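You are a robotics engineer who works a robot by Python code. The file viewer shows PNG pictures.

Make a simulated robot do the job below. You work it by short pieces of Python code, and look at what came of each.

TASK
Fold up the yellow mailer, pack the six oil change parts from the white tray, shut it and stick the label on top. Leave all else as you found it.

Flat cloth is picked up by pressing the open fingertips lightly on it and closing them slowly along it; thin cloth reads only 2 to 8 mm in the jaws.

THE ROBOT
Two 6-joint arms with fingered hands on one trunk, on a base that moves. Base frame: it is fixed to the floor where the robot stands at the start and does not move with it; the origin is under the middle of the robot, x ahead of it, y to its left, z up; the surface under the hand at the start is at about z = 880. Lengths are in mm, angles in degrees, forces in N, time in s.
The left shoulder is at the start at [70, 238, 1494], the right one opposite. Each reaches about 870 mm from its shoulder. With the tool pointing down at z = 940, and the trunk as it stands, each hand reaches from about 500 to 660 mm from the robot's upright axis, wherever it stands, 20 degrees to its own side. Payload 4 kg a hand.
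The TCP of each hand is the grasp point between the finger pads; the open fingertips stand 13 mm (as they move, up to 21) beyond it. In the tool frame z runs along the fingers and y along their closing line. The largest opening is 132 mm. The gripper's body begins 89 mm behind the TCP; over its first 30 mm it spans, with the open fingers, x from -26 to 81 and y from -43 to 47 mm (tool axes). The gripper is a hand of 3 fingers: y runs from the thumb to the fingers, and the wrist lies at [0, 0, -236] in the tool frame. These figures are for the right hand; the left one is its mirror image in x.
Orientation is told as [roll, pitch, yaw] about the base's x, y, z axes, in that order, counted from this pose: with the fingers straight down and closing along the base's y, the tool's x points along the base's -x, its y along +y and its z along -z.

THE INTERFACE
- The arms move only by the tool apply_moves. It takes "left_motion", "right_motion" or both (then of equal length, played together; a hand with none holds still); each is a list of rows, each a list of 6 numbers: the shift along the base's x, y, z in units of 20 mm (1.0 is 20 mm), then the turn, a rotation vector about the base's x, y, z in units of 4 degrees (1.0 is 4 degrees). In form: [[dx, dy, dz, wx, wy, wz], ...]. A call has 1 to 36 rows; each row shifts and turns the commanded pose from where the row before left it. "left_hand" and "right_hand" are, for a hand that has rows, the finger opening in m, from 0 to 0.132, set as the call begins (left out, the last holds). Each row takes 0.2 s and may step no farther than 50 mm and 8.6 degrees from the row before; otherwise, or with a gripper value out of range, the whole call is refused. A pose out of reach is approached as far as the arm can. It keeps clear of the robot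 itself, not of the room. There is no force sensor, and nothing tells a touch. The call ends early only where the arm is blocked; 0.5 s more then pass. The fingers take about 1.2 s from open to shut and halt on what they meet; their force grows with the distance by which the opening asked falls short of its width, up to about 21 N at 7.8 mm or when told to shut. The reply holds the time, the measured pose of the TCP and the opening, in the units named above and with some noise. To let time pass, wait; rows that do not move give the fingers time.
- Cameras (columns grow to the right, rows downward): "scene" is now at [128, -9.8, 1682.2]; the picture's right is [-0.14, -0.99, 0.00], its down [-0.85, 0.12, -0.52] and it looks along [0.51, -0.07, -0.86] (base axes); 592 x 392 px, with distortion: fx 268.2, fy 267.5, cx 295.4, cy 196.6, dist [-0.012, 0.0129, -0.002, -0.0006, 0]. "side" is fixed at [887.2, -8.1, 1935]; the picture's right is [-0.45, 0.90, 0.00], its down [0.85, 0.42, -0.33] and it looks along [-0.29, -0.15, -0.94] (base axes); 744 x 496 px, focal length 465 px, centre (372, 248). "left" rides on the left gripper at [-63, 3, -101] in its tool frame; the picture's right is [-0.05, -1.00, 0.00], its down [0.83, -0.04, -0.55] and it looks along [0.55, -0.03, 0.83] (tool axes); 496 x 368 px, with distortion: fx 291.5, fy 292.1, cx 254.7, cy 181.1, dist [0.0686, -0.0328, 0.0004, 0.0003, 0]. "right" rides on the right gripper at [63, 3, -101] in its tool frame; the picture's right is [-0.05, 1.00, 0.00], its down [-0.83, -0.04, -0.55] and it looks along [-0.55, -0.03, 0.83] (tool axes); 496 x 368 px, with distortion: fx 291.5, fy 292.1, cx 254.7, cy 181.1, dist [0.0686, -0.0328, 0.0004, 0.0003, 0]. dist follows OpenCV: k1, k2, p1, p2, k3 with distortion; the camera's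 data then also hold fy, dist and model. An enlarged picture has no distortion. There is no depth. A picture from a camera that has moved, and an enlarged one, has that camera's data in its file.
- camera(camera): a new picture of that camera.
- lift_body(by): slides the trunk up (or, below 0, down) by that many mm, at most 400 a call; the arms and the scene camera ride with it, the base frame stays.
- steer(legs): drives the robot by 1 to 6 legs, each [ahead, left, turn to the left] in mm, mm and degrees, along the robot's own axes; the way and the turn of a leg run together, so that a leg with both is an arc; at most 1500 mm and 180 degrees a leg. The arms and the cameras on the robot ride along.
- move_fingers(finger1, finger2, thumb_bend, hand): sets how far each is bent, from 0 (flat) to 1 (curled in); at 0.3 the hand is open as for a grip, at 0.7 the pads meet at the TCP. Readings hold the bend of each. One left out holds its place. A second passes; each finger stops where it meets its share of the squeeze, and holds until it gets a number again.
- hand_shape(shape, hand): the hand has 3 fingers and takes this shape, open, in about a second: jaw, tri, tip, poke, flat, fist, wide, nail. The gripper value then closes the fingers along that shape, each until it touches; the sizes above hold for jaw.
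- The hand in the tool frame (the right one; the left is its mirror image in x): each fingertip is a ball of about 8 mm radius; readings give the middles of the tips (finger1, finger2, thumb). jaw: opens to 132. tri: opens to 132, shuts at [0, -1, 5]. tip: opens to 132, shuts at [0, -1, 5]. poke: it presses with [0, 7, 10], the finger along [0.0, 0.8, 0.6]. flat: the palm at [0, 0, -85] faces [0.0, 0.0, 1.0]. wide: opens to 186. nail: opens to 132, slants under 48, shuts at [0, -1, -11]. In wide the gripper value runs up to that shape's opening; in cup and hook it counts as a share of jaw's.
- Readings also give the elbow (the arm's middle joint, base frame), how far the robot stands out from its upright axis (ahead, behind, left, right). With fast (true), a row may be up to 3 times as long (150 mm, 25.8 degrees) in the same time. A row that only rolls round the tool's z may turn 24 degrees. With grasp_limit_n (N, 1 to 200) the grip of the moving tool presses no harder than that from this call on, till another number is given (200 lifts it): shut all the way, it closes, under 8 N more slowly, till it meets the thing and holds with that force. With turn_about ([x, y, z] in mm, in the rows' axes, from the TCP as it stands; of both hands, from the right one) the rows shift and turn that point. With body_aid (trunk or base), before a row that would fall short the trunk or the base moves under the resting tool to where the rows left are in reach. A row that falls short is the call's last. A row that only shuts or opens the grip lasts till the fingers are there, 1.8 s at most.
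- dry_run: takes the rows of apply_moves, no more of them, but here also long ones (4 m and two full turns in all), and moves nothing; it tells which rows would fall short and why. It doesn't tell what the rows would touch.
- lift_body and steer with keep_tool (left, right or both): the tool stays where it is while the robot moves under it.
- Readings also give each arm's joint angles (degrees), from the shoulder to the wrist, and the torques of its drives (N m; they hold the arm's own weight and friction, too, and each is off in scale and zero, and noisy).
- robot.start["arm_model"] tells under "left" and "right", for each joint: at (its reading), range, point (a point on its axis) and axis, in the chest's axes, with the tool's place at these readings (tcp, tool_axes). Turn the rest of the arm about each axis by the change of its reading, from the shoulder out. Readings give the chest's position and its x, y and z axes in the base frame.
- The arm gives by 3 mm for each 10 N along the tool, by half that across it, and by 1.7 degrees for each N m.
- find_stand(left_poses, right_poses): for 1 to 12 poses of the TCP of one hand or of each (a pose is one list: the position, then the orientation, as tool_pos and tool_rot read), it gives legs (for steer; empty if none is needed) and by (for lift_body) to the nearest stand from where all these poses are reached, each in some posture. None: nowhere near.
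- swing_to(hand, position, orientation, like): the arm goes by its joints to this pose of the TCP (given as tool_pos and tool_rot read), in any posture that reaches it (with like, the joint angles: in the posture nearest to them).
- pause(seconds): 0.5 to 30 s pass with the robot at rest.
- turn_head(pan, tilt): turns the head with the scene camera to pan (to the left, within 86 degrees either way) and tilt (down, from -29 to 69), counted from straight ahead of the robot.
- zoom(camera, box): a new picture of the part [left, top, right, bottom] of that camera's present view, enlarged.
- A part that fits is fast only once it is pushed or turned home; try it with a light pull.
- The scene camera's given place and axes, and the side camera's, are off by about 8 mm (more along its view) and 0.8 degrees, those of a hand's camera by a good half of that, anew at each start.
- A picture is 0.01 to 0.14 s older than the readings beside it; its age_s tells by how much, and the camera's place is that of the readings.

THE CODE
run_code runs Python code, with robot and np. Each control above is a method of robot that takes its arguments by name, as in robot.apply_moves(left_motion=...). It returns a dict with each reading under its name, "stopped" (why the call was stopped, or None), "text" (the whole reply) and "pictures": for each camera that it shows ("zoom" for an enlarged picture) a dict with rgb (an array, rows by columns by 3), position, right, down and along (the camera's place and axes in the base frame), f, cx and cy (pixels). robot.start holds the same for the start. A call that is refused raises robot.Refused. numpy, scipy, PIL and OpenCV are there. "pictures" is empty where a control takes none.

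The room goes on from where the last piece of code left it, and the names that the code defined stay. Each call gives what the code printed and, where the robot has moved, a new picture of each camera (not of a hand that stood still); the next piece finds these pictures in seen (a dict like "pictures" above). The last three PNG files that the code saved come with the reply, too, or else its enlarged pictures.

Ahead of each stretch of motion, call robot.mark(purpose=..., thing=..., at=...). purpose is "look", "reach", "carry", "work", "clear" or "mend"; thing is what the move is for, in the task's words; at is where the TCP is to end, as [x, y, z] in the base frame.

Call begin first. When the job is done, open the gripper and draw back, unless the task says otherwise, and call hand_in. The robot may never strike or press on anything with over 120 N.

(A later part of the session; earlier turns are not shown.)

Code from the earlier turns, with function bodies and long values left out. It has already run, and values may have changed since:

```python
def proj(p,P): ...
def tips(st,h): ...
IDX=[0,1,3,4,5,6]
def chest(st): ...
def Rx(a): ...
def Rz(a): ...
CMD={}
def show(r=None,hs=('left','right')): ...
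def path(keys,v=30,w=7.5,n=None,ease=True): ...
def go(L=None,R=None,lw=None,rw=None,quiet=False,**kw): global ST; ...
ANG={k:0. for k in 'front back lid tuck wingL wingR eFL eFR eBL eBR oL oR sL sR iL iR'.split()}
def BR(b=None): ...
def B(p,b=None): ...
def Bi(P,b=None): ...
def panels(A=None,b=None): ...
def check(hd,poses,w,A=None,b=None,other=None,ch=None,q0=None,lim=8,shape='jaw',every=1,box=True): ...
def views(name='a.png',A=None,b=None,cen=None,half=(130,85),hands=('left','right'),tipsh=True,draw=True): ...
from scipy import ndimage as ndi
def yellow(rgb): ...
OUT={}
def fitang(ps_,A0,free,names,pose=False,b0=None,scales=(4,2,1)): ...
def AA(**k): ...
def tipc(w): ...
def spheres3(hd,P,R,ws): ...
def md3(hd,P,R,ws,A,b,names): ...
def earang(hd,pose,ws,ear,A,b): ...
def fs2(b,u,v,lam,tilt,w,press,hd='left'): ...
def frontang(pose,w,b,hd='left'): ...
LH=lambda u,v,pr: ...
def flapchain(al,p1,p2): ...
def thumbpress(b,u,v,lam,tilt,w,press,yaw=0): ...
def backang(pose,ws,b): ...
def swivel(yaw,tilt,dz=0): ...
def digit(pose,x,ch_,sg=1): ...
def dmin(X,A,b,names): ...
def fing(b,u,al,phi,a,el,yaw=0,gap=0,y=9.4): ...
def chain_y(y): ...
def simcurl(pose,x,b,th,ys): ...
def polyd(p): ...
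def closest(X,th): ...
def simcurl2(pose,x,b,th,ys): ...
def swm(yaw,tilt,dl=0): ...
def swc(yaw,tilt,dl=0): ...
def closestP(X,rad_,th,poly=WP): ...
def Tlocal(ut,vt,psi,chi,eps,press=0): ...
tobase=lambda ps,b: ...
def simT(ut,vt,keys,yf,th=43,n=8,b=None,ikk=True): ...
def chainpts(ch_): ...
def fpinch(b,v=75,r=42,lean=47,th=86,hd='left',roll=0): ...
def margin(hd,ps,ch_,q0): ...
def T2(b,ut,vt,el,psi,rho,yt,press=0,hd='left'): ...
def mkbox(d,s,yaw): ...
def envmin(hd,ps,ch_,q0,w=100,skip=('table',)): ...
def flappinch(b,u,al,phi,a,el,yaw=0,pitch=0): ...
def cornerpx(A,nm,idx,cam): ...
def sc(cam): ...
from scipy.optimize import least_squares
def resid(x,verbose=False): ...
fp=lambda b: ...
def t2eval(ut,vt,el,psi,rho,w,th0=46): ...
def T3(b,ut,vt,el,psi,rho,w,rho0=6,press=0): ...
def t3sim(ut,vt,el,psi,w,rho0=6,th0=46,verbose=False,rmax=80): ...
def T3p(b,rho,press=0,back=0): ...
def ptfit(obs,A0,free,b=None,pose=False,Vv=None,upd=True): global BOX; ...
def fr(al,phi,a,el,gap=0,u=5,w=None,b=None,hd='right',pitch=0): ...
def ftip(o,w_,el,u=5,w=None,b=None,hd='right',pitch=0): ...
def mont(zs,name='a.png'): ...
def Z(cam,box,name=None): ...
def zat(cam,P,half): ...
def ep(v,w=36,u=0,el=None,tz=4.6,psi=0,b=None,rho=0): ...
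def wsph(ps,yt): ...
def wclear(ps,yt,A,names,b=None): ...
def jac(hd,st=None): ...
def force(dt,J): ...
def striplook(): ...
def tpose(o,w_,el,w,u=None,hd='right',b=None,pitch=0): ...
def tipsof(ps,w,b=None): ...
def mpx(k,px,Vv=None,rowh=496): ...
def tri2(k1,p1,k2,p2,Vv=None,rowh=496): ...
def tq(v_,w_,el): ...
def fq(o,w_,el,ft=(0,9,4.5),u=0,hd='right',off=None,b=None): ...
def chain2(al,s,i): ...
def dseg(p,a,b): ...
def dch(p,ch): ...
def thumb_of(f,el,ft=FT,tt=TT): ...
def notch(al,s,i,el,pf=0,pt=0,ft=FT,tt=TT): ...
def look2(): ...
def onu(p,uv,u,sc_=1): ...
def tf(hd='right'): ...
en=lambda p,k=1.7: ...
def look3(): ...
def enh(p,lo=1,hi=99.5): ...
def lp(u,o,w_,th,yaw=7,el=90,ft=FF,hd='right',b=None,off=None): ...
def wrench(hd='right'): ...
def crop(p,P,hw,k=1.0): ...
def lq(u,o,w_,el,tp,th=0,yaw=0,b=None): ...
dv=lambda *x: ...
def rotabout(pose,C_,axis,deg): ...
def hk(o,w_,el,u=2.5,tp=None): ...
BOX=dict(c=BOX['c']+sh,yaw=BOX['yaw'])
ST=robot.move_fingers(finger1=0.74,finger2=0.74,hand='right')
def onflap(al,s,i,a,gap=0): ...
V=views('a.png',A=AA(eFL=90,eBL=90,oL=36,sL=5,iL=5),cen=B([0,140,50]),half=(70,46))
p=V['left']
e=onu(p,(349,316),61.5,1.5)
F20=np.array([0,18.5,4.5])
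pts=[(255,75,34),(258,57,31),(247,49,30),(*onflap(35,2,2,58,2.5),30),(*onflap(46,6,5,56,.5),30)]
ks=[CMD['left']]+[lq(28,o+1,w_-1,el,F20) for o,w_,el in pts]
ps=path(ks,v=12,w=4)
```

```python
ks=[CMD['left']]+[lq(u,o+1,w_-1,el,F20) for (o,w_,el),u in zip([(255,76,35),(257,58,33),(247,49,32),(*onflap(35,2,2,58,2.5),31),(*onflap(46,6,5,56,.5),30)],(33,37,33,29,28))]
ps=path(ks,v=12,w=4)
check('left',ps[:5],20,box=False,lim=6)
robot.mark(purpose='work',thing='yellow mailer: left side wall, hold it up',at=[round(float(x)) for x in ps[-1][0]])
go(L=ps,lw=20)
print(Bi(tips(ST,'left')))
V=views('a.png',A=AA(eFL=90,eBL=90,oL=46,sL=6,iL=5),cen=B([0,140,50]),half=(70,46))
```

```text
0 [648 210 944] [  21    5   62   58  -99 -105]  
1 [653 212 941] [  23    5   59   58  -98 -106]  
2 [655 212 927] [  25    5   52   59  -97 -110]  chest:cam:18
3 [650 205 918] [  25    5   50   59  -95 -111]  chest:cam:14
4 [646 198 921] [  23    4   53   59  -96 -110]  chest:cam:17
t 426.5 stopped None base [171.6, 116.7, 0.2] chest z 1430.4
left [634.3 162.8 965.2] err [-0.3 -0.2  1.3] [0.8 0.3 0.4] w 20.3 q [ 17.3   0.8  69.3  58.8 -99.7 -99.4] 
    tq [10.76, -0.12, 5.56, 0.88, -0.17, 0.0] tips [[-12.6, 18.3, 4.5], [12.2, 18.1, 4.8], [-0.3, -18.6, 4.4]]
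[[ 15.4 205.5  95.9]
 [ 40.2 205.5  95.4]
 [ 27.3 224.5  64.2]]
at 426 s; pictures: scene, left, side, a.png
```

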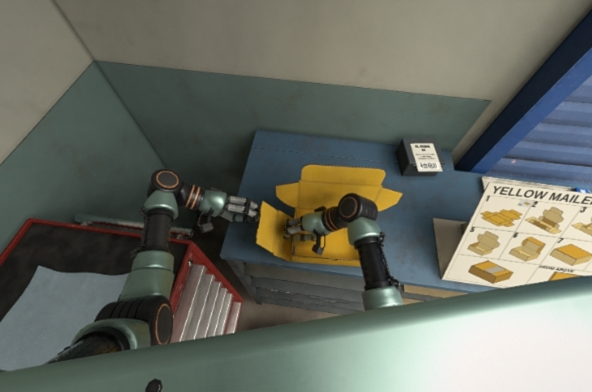

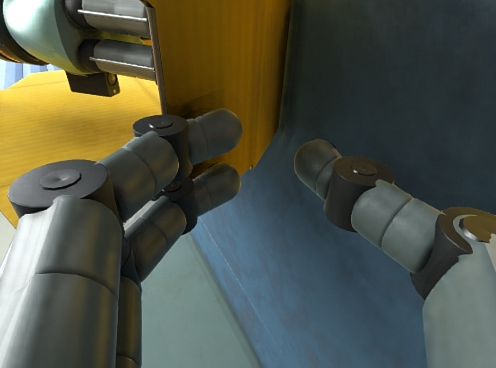

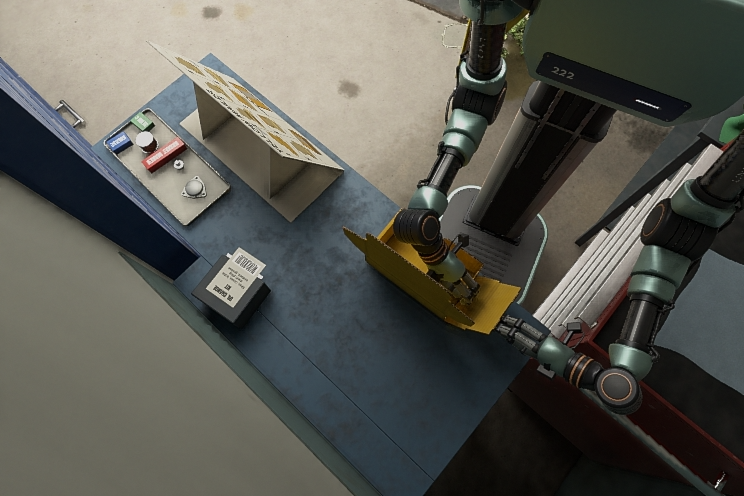

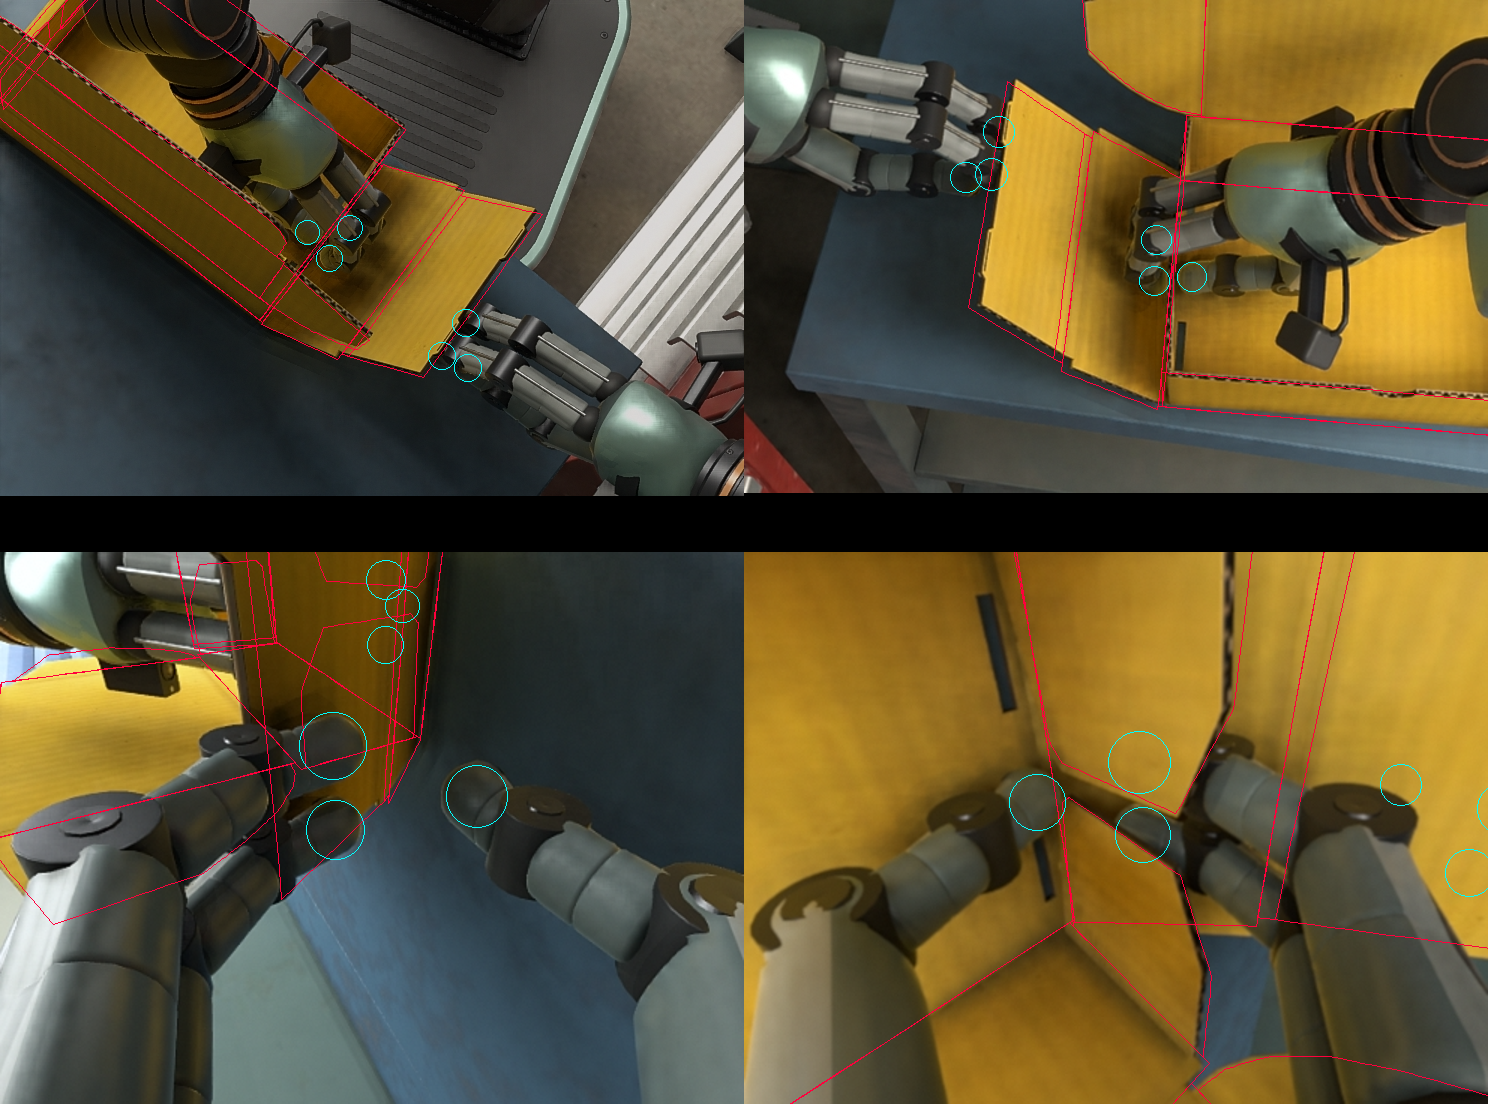

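```python
F3=np.array([0,10,5.])
kR=CMD['right'];up=lambda k,z,v=0:(k[0]+[0,0,z]+BR()@np.array([0,v,0.]),k[1])
ks=[kR,up(kR,25,-1),up(kR,75,-10),hk(50,140,54),fq(85,108,60,F3),fq(105,97,60,F3)]
pr=[up(kR,2)]+path([up(kR,2)]+ks[1:],v=32,w=7.5)
check('right',pr,28,A=AA(eFL=85,eBL=85,oL=49,sL=6,iL=5),lim=6)
pl=path([CMD['left'],lq(28,201,85,26,F20)],n=3,ease=False)
robot.mark(purpose='reach',thing='yellow mailer: right side wall, to steady the box',at=[round(float(x)) for x in pr[-1][0]])
go(L=pl,R=pr,rw=28)
print(Bi(tips(ST,'left')),Bi(tips(ST,'right')))
V=views('a.png',A=AA(eFL=85,eBL=85,oL=46,sL=6,iL=5),cen=B([0,40,50]))
```

```text
0 [588  75 907] [ -6  -8  96  34 -82 -81]  table:thtip:1 base:thtip:-2 eBL:thtip:-0 eFL:thtip:2 oL:f1tip:-7
1 [588  74 923] [ -6  -8  99  33 -84 -79]  eBL:thtip:-0 eFL:thtip:2 oL:f2tip:4
2 [587  71 957] [ -6  -8 105  33 -89 -76]  eBL:thtip:4
3 [586  64 982] [ -6  -8 110  33 -93 -73]  
4 [581  42 993] [ -6  -4 113  35 -96 -70]  
5 [ 574    8 1001] [ -7   4 116  40 -97 -66]  
6 [ 566  -26 1004] [ -8  12 118  46 -95 -63]  
7 [ 559  -56 1002] [ -9  19 118  52 -92 -61]  
8 [552 -87 999] [-11  27 118  57 -88 -60]  
9 [ 544 -117  993] [-14  35 118  61 -84 -60]  
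10 [ 538 -145  985] [-16  42 116  66 -79 -61]  
11 [ 535 -158  977] [-18  44 114  68 -76 -63]  
t 429.3 stopped None base [171.6, 116.7, 0.2] chest z 1431.2
left [632.2 157.  953.4] err [-1.1 -0.2  0.3] [0.8 0.6 0.3] w 20.3 q [  18.5    1.1   63.    62.4  -98.4 -103.1] 
    tq [10.06, -0.32, 5.97, 0.77, -0.14, 0.04] tips [[-12.6, 18.3, 4.5], [12.0, 18.9, 6.3], [-0.3, -18.6, 4.4]]
right [ 534.  -157.2  981.8] err [-0.6  0.8  5.1] [0.2 0.1 0.3] w 26.7 q [-18.8  45.8 115.7  69.3 -74.8 -62.5] 
    tq [4.74, 8.64, 5.07, 0.34, 0.18, -0.01] tips [[12.1, 22.7, 5.0], [-12.1, 21.5, 5.5], [-0.4, -23.5, 4.0]]
[[ 14.7 200.4  85.1]
 [ 39.3 198.7  84.5]
 [ 26.4 217.1  52. ]] [[ -10.   -93.5  106.1]
 [  14.2  -94.1  105. ]
 [   2.7 -133.9   83.7]]
at 429 s; pictures: scene, right, left, side, a.png
```

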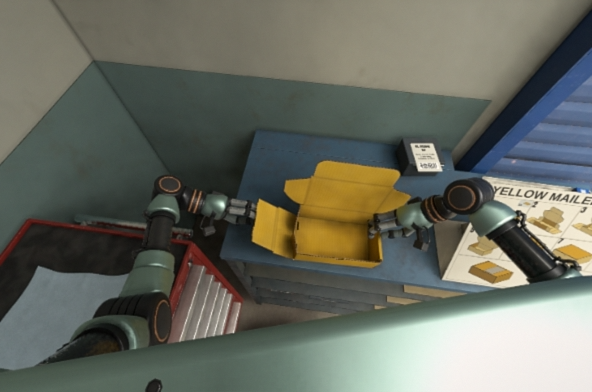

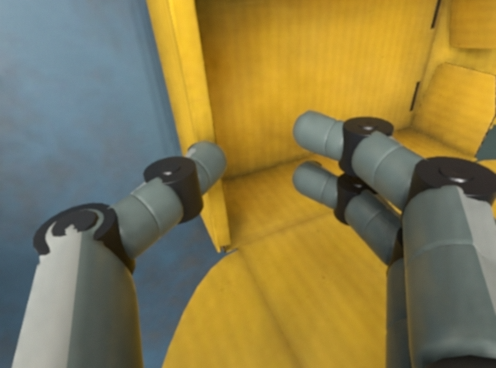

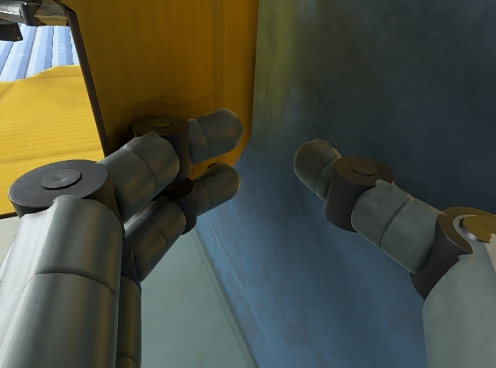

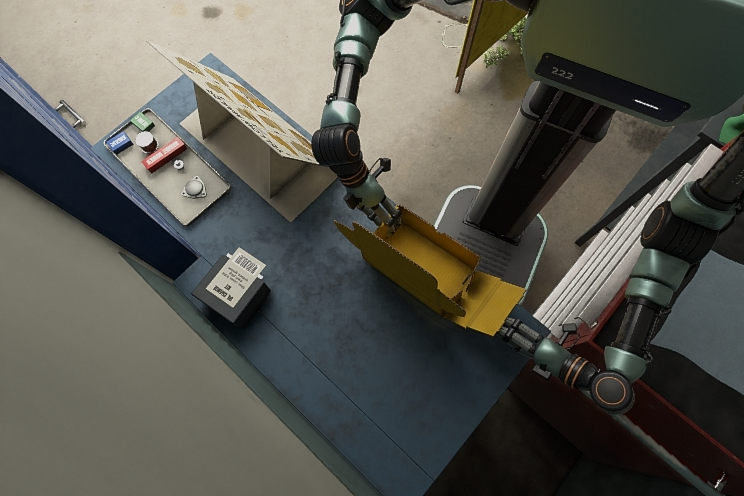

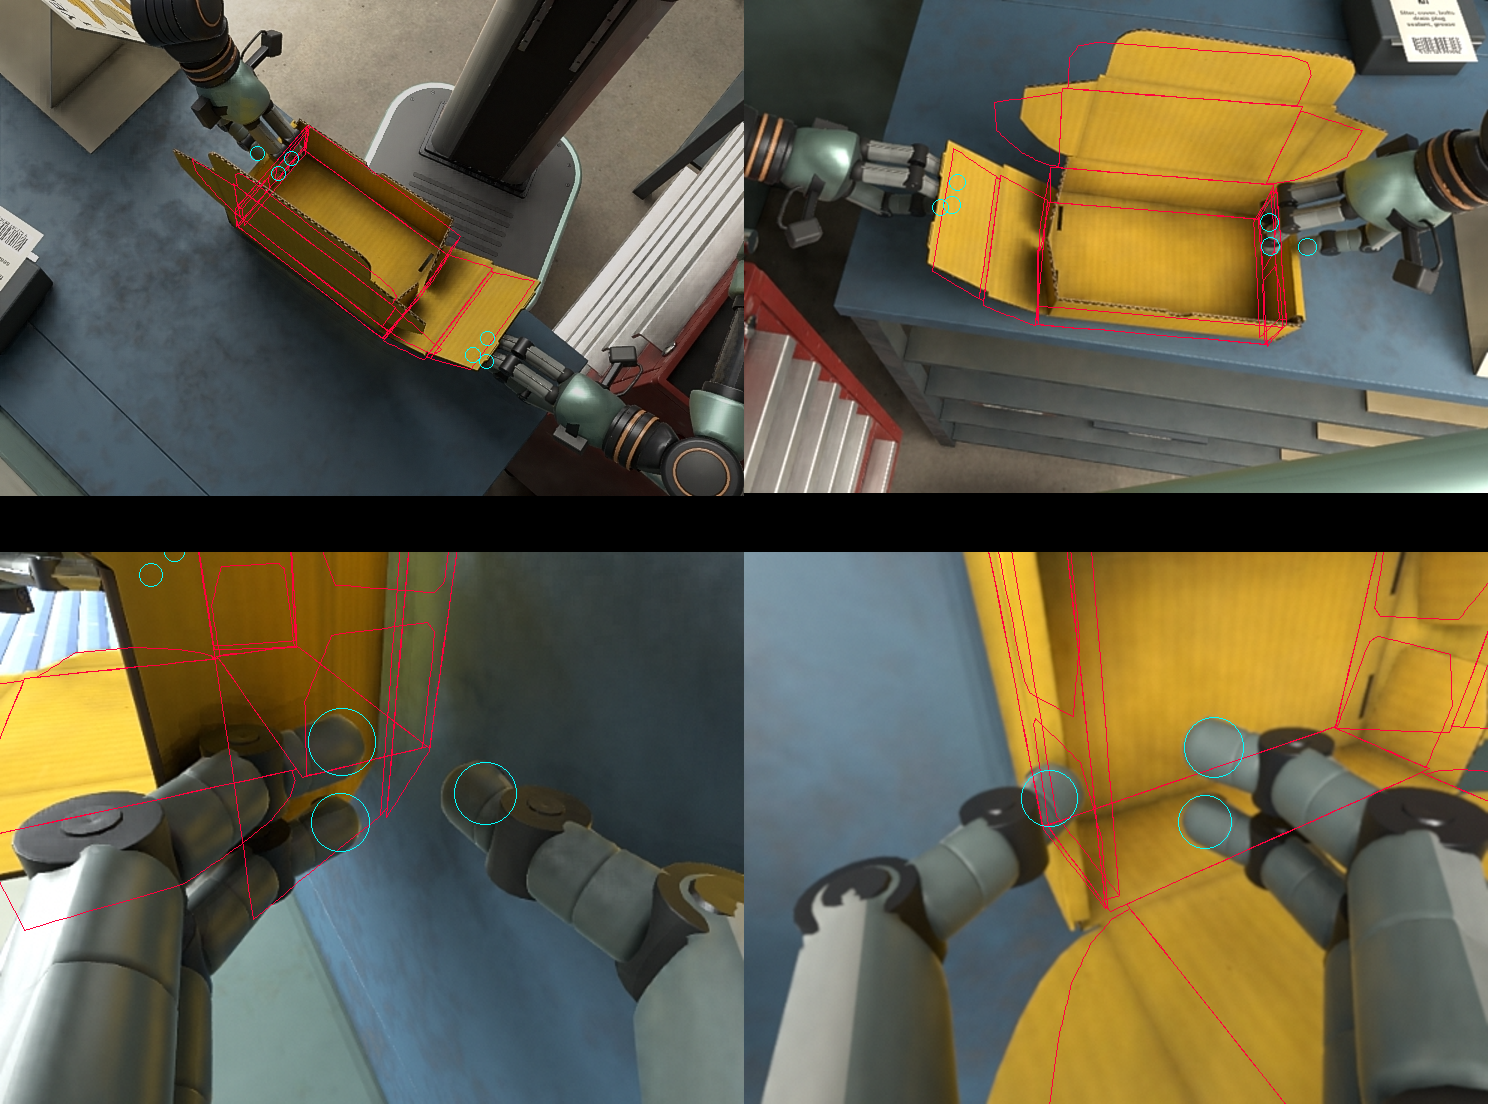

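```python
def BR(b=None):
    b=b or BOX;return Rz(b['yaw'])@Rx(b.get('tilt',0))
def tilted(b,g,dv=0,du=0,dy=0):
    b0=dict(c=b['c'],yaw=b['yaw']+dy);pv=B([du,-115+dv,-3],b);b1=dict(b0,tilt=g);b1['c']=pv-BR(b1)@np.array([0,-115,-3.]);return b1
ps_=[V['side'],V['scene']];data=[]
for p in ps_:
    m=ndi.gaussian_filter(yellow(p['rgb']),.7)>.13
    data.append((p,ndi.distance_transform_edt(~m)-ndi.distance_transform_edt(m)+np.where(m,.5,-.5)))
def r(x):
    pn=panels(AA(oL=x[4],sL=x[5],iL=x[5],back=x[6]),tilted(BOX,*x[:4]));X=np.vstack([pn[n][0][0]+OUT[n]@pn[n][0][1].T for n in['lid','tuck','wingR','wingL','iL','oL','front']]);o=[]
    for p,sd in data:
        uv=proj(p,X);o.append(ndi.map_coordinates(sd,uv[:,::-1].T,order=1,cval=50)*np.linalg.norm(X-p['position'],axis=1)/p['f'])
    return np.concatenate(o)
x=np.array([8.5,0,0,0,38,3,85.])
for fs_ in(5,3,2,1): x=least_squares(r,x,loss='cauchy',f_scale=fs_).x
print(x);bT=tilted(BOX,*x[:4]);AT=AA(oL=x[4],sL=x[5],iL=x[5],back=x[6],eFL=80,eBL=80)
V=views('a.png',A=AT,b=bT,cen=B([0,40,50]))
```

```text
[ 6.4 -6.8  0.4  0.2 37.8 -0.5 85. ]
at 429 s; pictures: a.png
```

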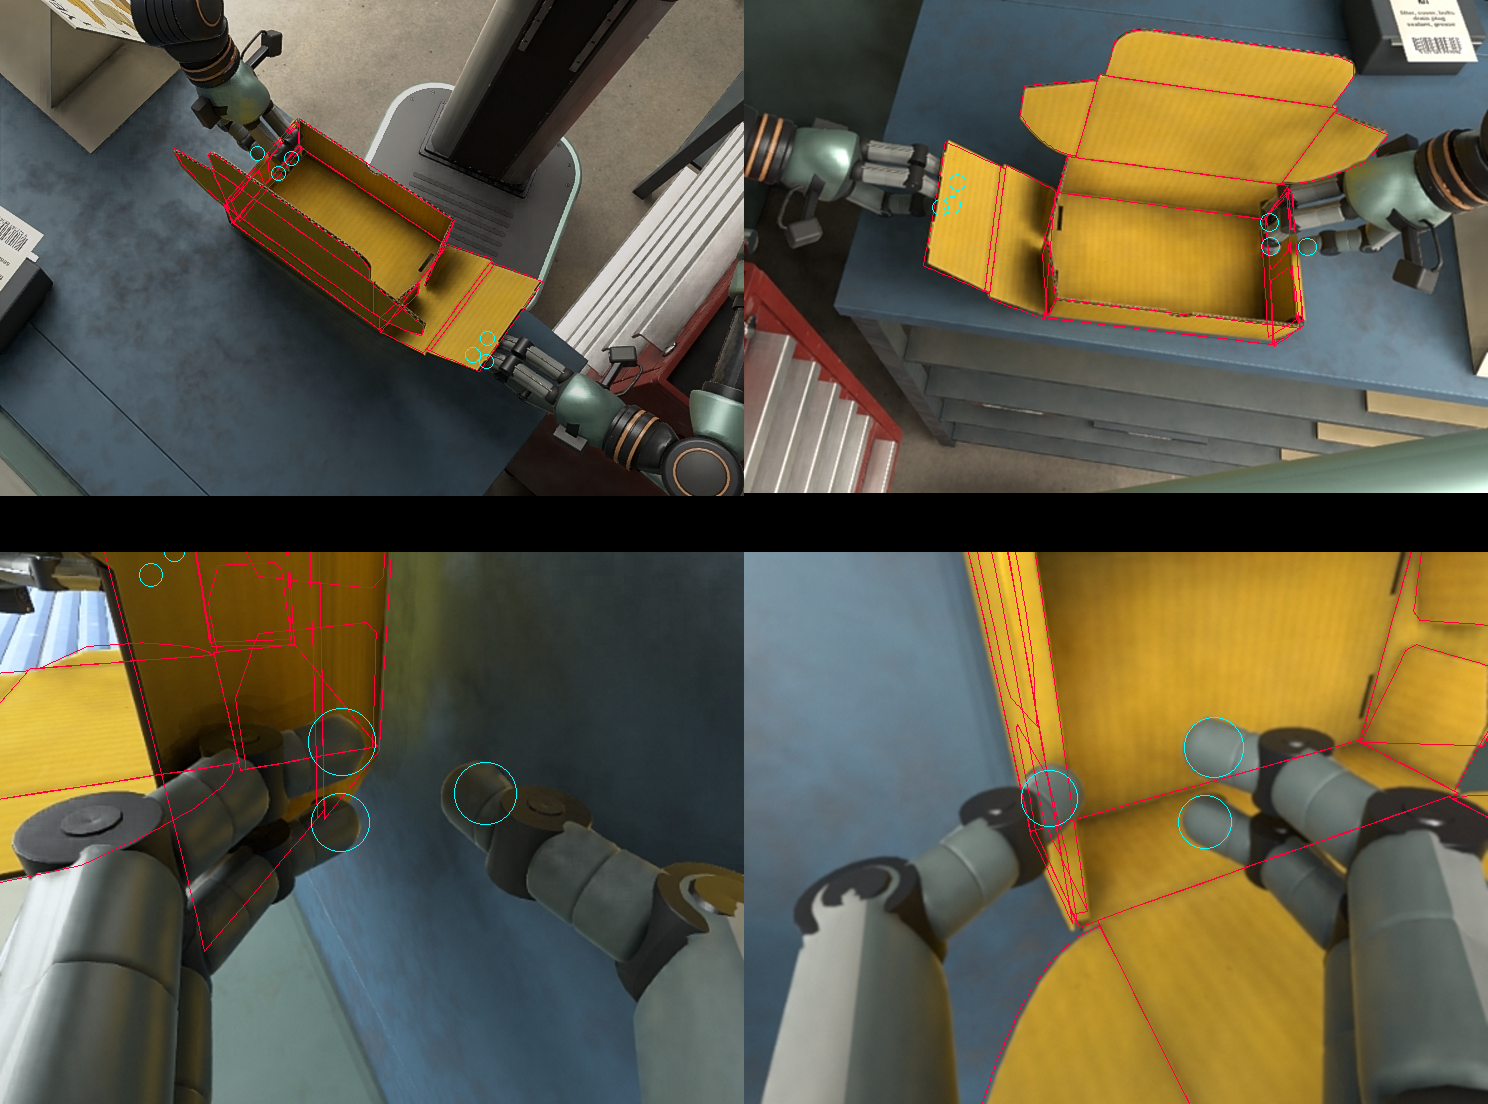

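```python
offR=np.array([2.,0,-4.2])
ks=[CMD['right'],fq(107,92,66,F3,b=bT,off=offR),fq(107,83,66,F3,b=bT,off=offR)]
ps=path(ks,n=5)
print(envmin('right',ks[-1],chest(ST),np.array(ST['right_joint angles'])))
robot.mark(purpose='work',thing='yellow mailer: press the right wall top and steady the box',at=[round(float(x)) for x in ps[-1][0]])
go(R=ps,rw=3)
print(Bi(tips(ST,'right'),bT))
free=np.array([ST['right_joint torques'][i] for i in IDX])
```

```text
(33, 38, 'sign', 'wrist', array([-19.5,  45.9,   0. , 111. ,  70.7, -72.4, -67.4]))
t 431.4 stopped None base [171.6, 116.7, 0.2] chest z 1431.1
right [ 528.2 -174.9  964.3] err [-1.8  0.4  3.1] [-0.2  0.2  0.2] w 0.0 q [-20.7  47.4 112.4  71.3 -71.4 -66.3] 
    tq [4.16, 8.41, 5.37, 0.37, 0.06, 0.04] tips [[11.8, 2.8, 3.6], [-12.1, 4.3, 4.2], [0.1, 0.5, 2.8]]
[[ -11.7 -113.8   80.2]
 [  12.2 -112.1   80.2]
 [   0.  -116.2   80. ]]
at 432 s; pictures: scene, right, side
```

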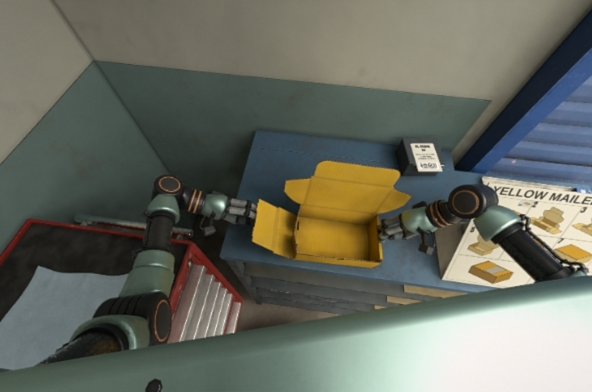

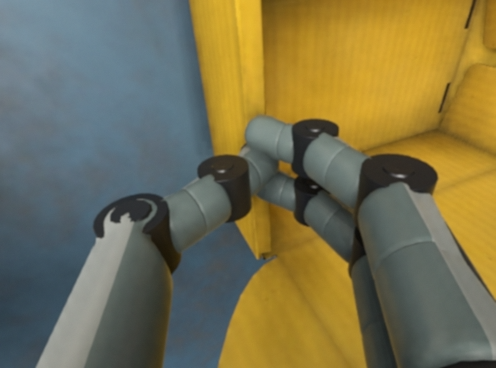

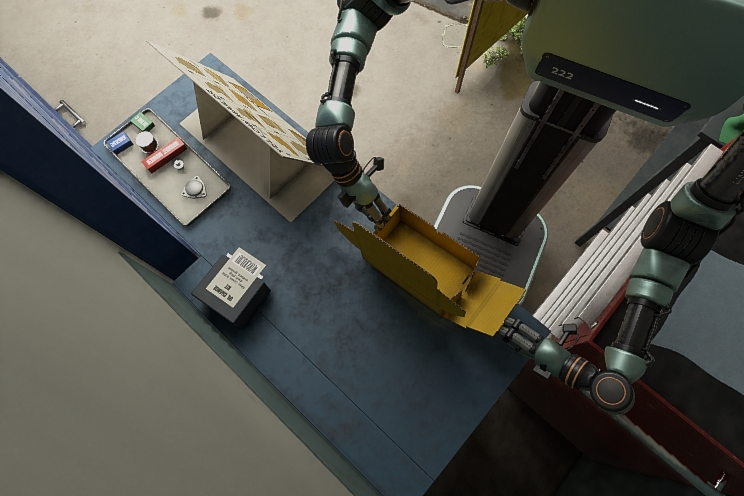

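```python
F0=np.array([0,3.5,4.]);offR=np.array([2.,0,-3.3])
bF=tilted(BOX,0,x[1],x[2],x[3])
ks=[fq(108.5,81,66,F0,b=bT,off=offR),fq(107.8,76,66,F0,b=bT,off=offR),fq(107.8,70,66,F0,b=bT,off=offR),fq(107.8,66,66,F0,b=bT,off=offR)]
go(R=ks)
print(Bi(tips(ST,'right'),bT),tf())
ks=[fq(107.8,66,60+g,F0,b=tilted(BOX,g,x[1],x[2],x[3]),off=offR) for g in(5.2,3.6,2,0.5,-0.6)]
if abs(Bi(tips(ST,'right'),bT)[:2,1].mean()+107.5)<4:
    go(R=ks)
    print(Bi(tips(ST,'right'),bF),tf())
V=views('a.png',A=AA(eFL=85,eBL=85,oL=46,sL=4,iL=4),b=bF,cen=B([0,40,50]))
```

```text
t 434.6 stopped None base [171.6, 116.7, 0.2] chest z 1431.6
right [ 531.7 -166.1  961.8] err [ 0.1  2.3 14.2] [ 0.5 -0.2  0.4] w 0.0 q [-19.3  44.5 111.2  70.1 -72.8 -67.9] 
    tq [-3.74, 8.05, -1.92, -1.52, -0.67, -0.18] tips [[12.6, 4.8, 3.0], [-11.7, 5.0, 3.4], [0.5, 3.2, -0.1]]
[[ -11.1 -103.3   78.1]
 [  13.2 -102.7   77.8]
 [   1.1 -105.9   80.2]] [ 1.2  1.3 24. ]
at 435 s; pictures: scene, right, side, a.png
```

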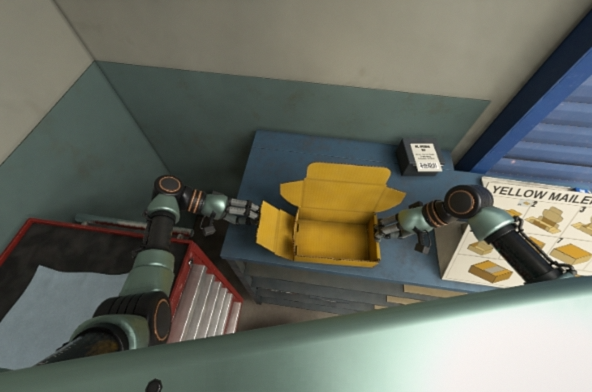

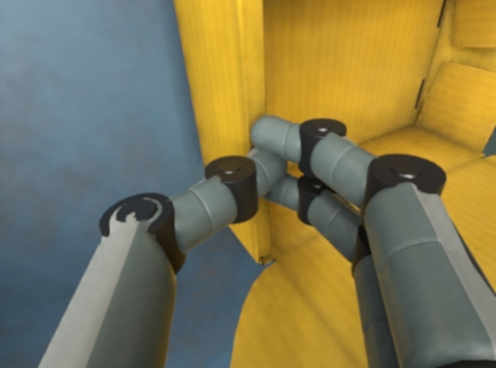

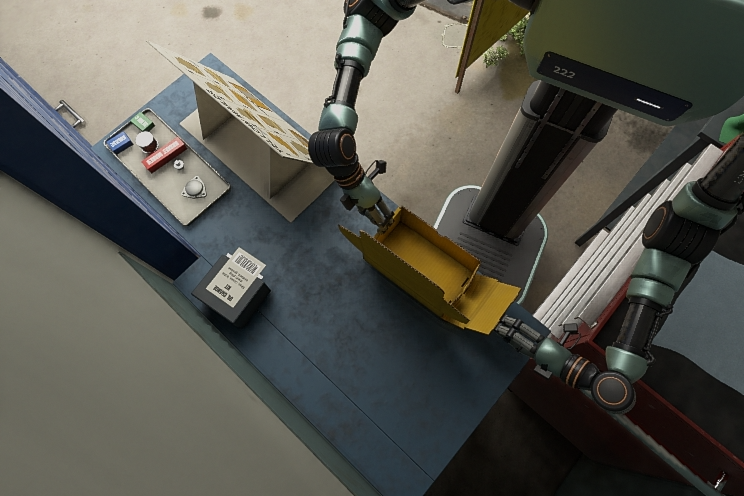

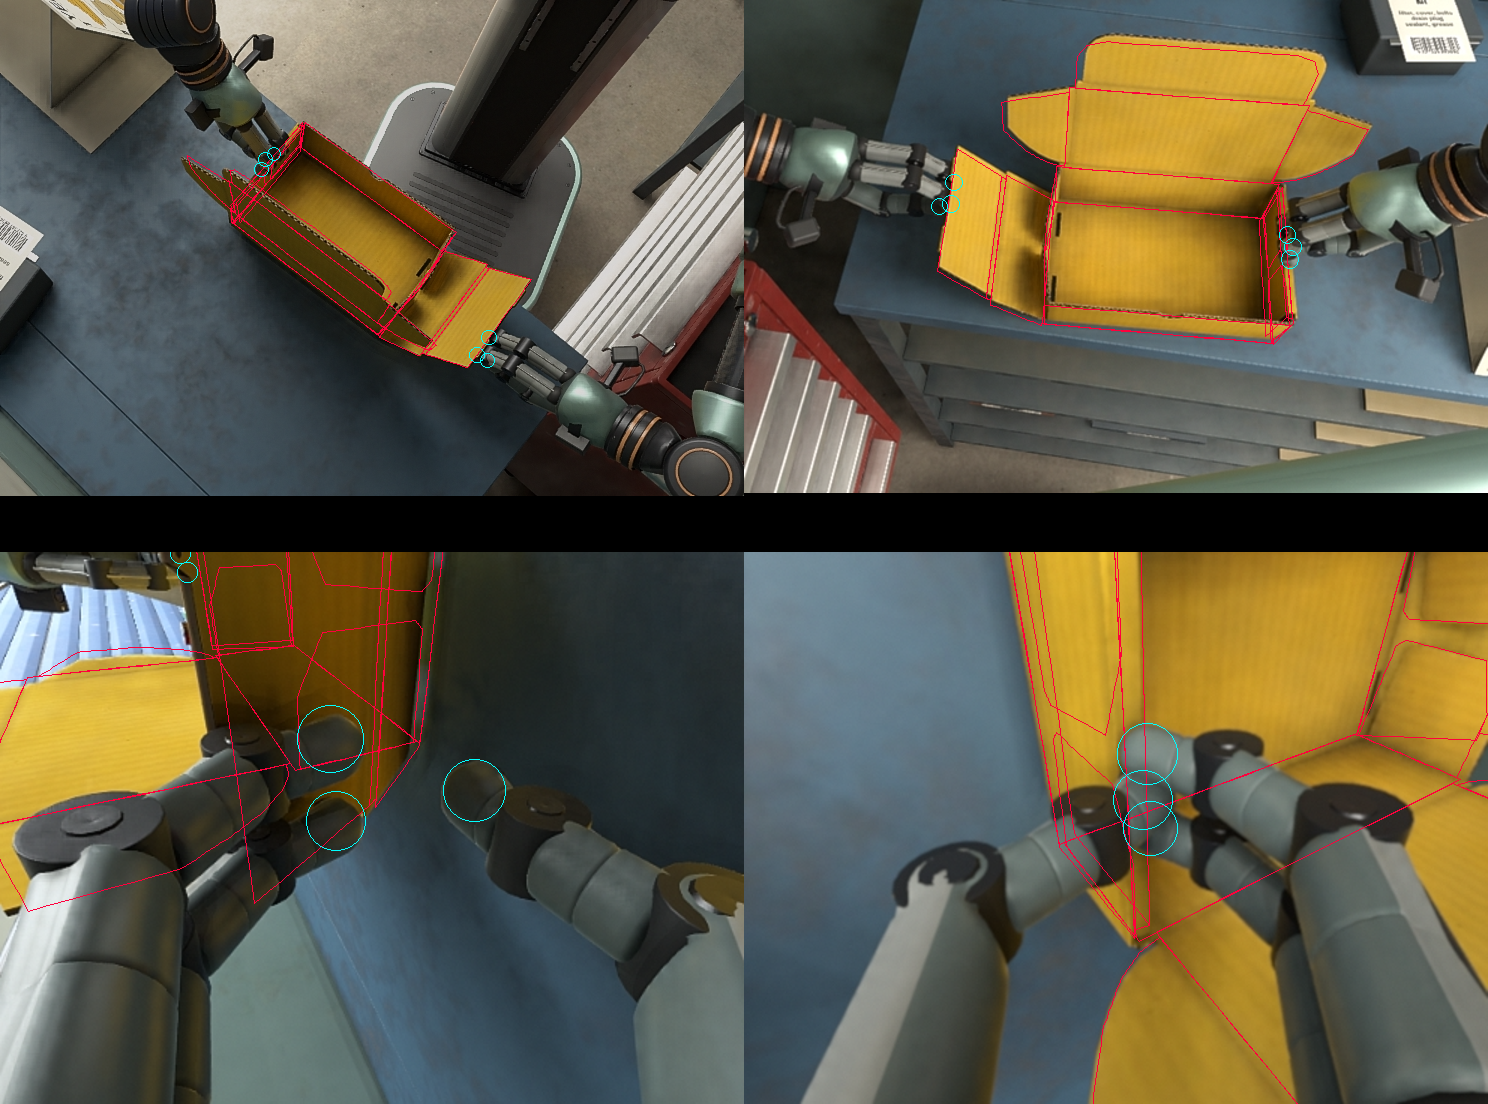

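```python
BOX=bF;BOX.pop('tilt');ANG.update(eFL=85,eBL=85,oL=46,sL=4,iL=4)
print(Bi(CMD['right'][0]+CMD['right'][1]@F0)-offR)
kR=fq(114,66,56,F0,off=offR)
ch2=(np.array([117.5,-92,1431.5]),chest(ST)[1])
print(envmin('right',kR,ch2,np.array(ST['right_joint angles'])),envmin('left',CMD['left'],ch2,np.array(ST['left_joint angles'])))
FCL=np.array([-12,0,5.]);FFL=np.array([-12,15.4,5.])
for k in [lq(17.5,110,8,90,FCL,th=50,yaw=-2),lq(17.5,110,8,90,FCL,th=50,yaw=-5),lq(17.5,92,14,90,FFL,th=45,yaw=-4),lq(18,72,50,80,np.array([-12,36,5.]),th=40,yaw=-4)]:
    print(envmin('left',k,ch2,np.array([-20,0,0,110,0,-40,-100.])),Bi(k[0]+k[1]@[-52,3,-108]))
```

```text
[   0.  -115.2   66.4]
(3, 27, 'sign', 'wrist', array([ -5. ,  -7. ,   0. , 105.8,  26.3, -92.8, -74.7])) (-53, 53, 'chest', 'cam', array([  51.9,   18.4,    0. ,    2. ,   60.3, -103.2, -137.9]))
(0, 189, 'chest', 'th', array([ -17.4,   -9.6,    0. ,  100.7,   12.7,  -36.6, -119. ])) [-94.8 110.9  50. ]
(2, 186, 'chest', 'palm', array([ -16.9,   -7.8,    0. ,  100.5,   17.1,  -38. , -122.8])) [-94.6 116.8  50. ]
(-2, 195, 'chest', 'th', array([ -15.1,  -10. ,    0. ,  102.6,    9.2,  -45.7, -117.6])) [-89.6 111.9  65.6]
(6, 196, 'chest', 'palm', array([  -9.1,   -3.7,    0. ,  105.5,   20.4,  -62.8, -116.4])) [-76.6 130.9 105.1]
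at 435 s; pictures: none, as the robot has not moved
```

```python
F56=np.array([0,36.5,5.])
pts=[(*onflap(52,6,6,54,1),27),(*onflap(60,10,9,53.5),28),(*onflap(69,14,13,53),28)];print(np.round(pts,1))
k1=lq(28,*pts[0][:2],pts[0][2],np.array([0,28,5.]))
ks=[CMD['left'],k1]+[lq(28,o,w_-1,el,F56) for o,w_,el in pts[1:]]
pl=path(ks,v=13,w=4)
check('left',pl,56,box=False,lim=6)
pr=path([CMD['right'],fq(113.5,66,56,F0,off=offR)],n=3,ease=False)
ch2=(np.array([125,-98,1431.5]),chest(ST)[1])
print(envmin('right',pr[-1],ch2,np.array(ST['right_joint angles'])),envmin('left',pl[-1],ch2,np.array(ST['left_joint angles'])))
robot.mark(purpose='work',thing='yellow mailer: left side wall, fold up',at=[round(float(x)) for x in pl[-1][0]])
go(L=pl,R=pr,lw=56)
print(Bi(tips(ST,'left')),Bi(tips(ST,'right')),tf())
V=views('a.png',A=AA(eFL=88,eBL=88,oL=69,sL=14,iL=13),cen=B([0,40,50]))
```

```text
[[193.  103.4  27. ]
 [170.2 116.2  28. ]
 [143.3 124.3  28. ]]
0 [632 154 959] [  19    1   62   62  -98 -104]  
1 [630 144 965] [  18   -1   65   61  -98 -102]  
2 [627 132 968] [  17   -2   67   59  -98 -100]  
3 [624 121 971] [ 17  -4  69  57 -98 -99]  
4 [622 109 974] [ 16  -5  70  56 -98 -99]  
5 [620 104 976] [ 16  -6  71  55 -98 -98]  
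(1, 27, 'sign', 'wrist', array([ -6.4,  -8.6,   0. , 107. ,  24.7, -92.9, -75.3])) (10, 95, 'chest', 'wrist', array([  31.4,   16.9,    0. ,   43.8,   70.4, -105.4, -114.3]))
t 437.0 stopped None base [171.6, 116.7, 0.2] chest z 1431.3
left [620.  101.3 977.4] err [-0.4 -2.4  1.2] [0.6 0.4 0.4] w 55.4 q [ 15.1  -6.4  72.7  54.5 -98.9 -96.6] 
    tq [10.0, -2.61, 5.77, 0.85, 0.02, 0.05] tips [[-12.0, 36.1, 4.5], [11.7, 34.5, 5.2], [0.4, -36.5, 3.8]]
right [ 531.9 -165.5  960. ] err [-0.1  1.3 13.1] [ 0.6 -0.3  0.8] w 0.0 q [-20.   45.5 108.9  75.4 -70.  -72. ] 
    tq [-3.35, 7.41, -1.32, -1.49, -0.63, -0.11] tips [[12.2, 5.2, 4.0], [-11.6, 6.9, 4.1], [0.5, 3.2, -0.1]]
[[ 16.5 141.1 124.3]
 [ 40.2 141.4 122.3]
 [ 28.1 176.4  60.7]] [[ -10.6 -111.    76.8]
 [  13.1 -109.2   77.8]
 [   1.1 -114.8   79.1]] [ 1.2 -0.4 23.4]
at 437 s; pictures: scene, right, left, side, a.png
```

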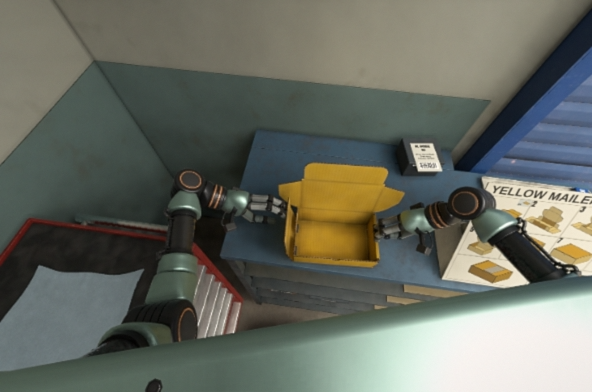

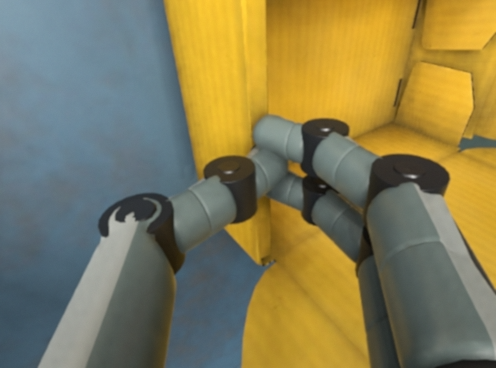

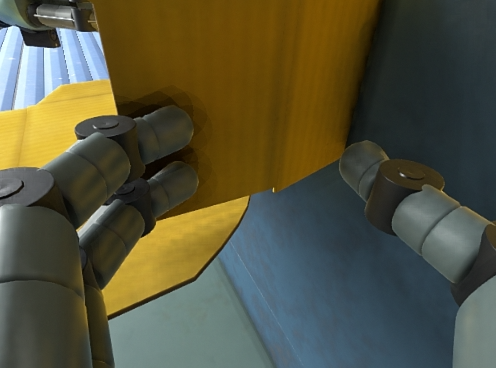

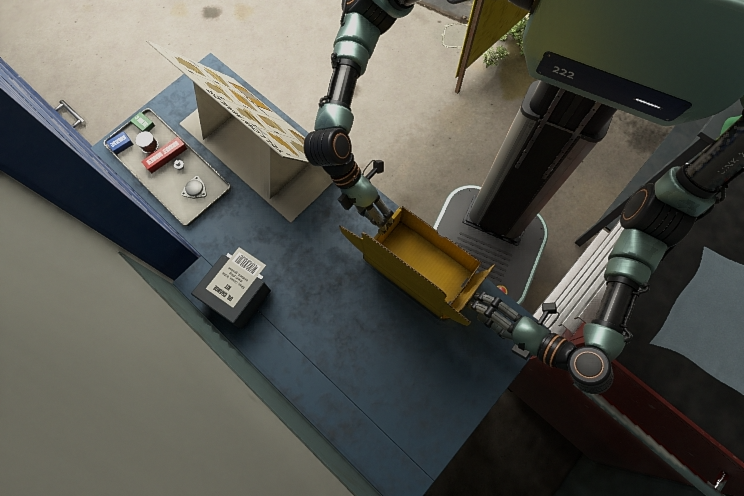

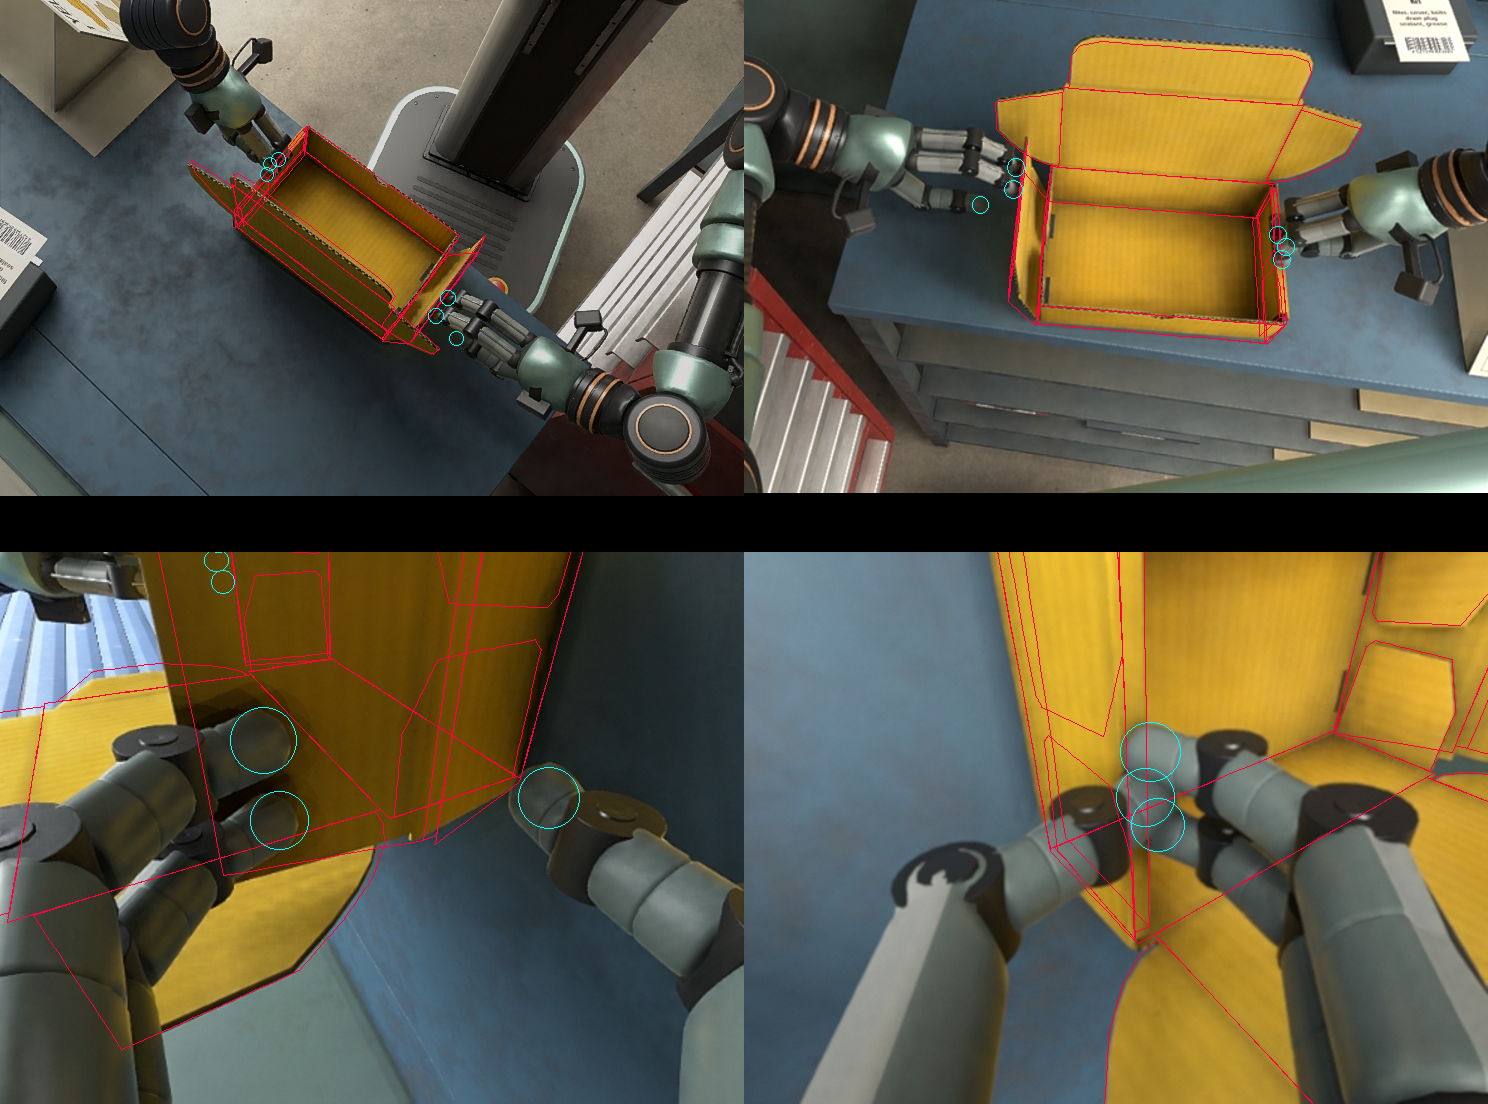

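```python
robot.mark(purpose='work',thing='yellow mailer: left side wall, stand for the roll',at=[round(float(x)) for x in ST['left_tool_pos']])
ST=robot.steer(legs=[[-48,-210,0]],keep_tool='both');show()
print(Bi(tips(ST,'left')),Bi(tips(ST,'right')),ST['chest position'])
V=views('a.png',A=AA(eFL=88,eBL=88,oL=73,sL=9,iL=9),cen=B([0,40,50]))
```

```text
t 437.7 stopped None base [171.6, 116.7, 0.2] chest z 1431.3
left [620.1 101.5 977. ] err [-0.3 -2.2  0.8] [0.6 0.3 0.4] w 55.6 q [ 15.1  -6.4  72.6  54.5 -98.9 -96.7] 
    tq [10.3, -1.69, 5.76, 0.81, -0.06, 0.13] tips [[-12.0, 36.1, 4.5], [12.1, 35.5, 5.3], [0.4, -36.5, 3.8]]
right [ 531.9 -165.5  959.9] err [-0.1  1.3 13. ] [ 0.6 -0.3  0.8] w 0.0 q [-20.   45.5 108.9  75.4 -70.  -72. ] 
    tq [-3.15, 7.34, -1.47, -1.48, -0.63, -0.07] tips [[12.2, 5.2, 4.0], [-11.6, 6.9, 4.1], [0.5, 3.2, -0.1]]
[[ 16.5 141.3 123.9]
 [ 40.6 141.1 122.8]
 [ 28.2 176.6  60.3]] [[ -10.6 -111.    76.7]
 [  13.1 -109.2   77.7]
 [   1.1 -114.8   79. ]] [172.2, 115.0, 1431.3]
at 438 s; pictures: scene, side, a.png
```

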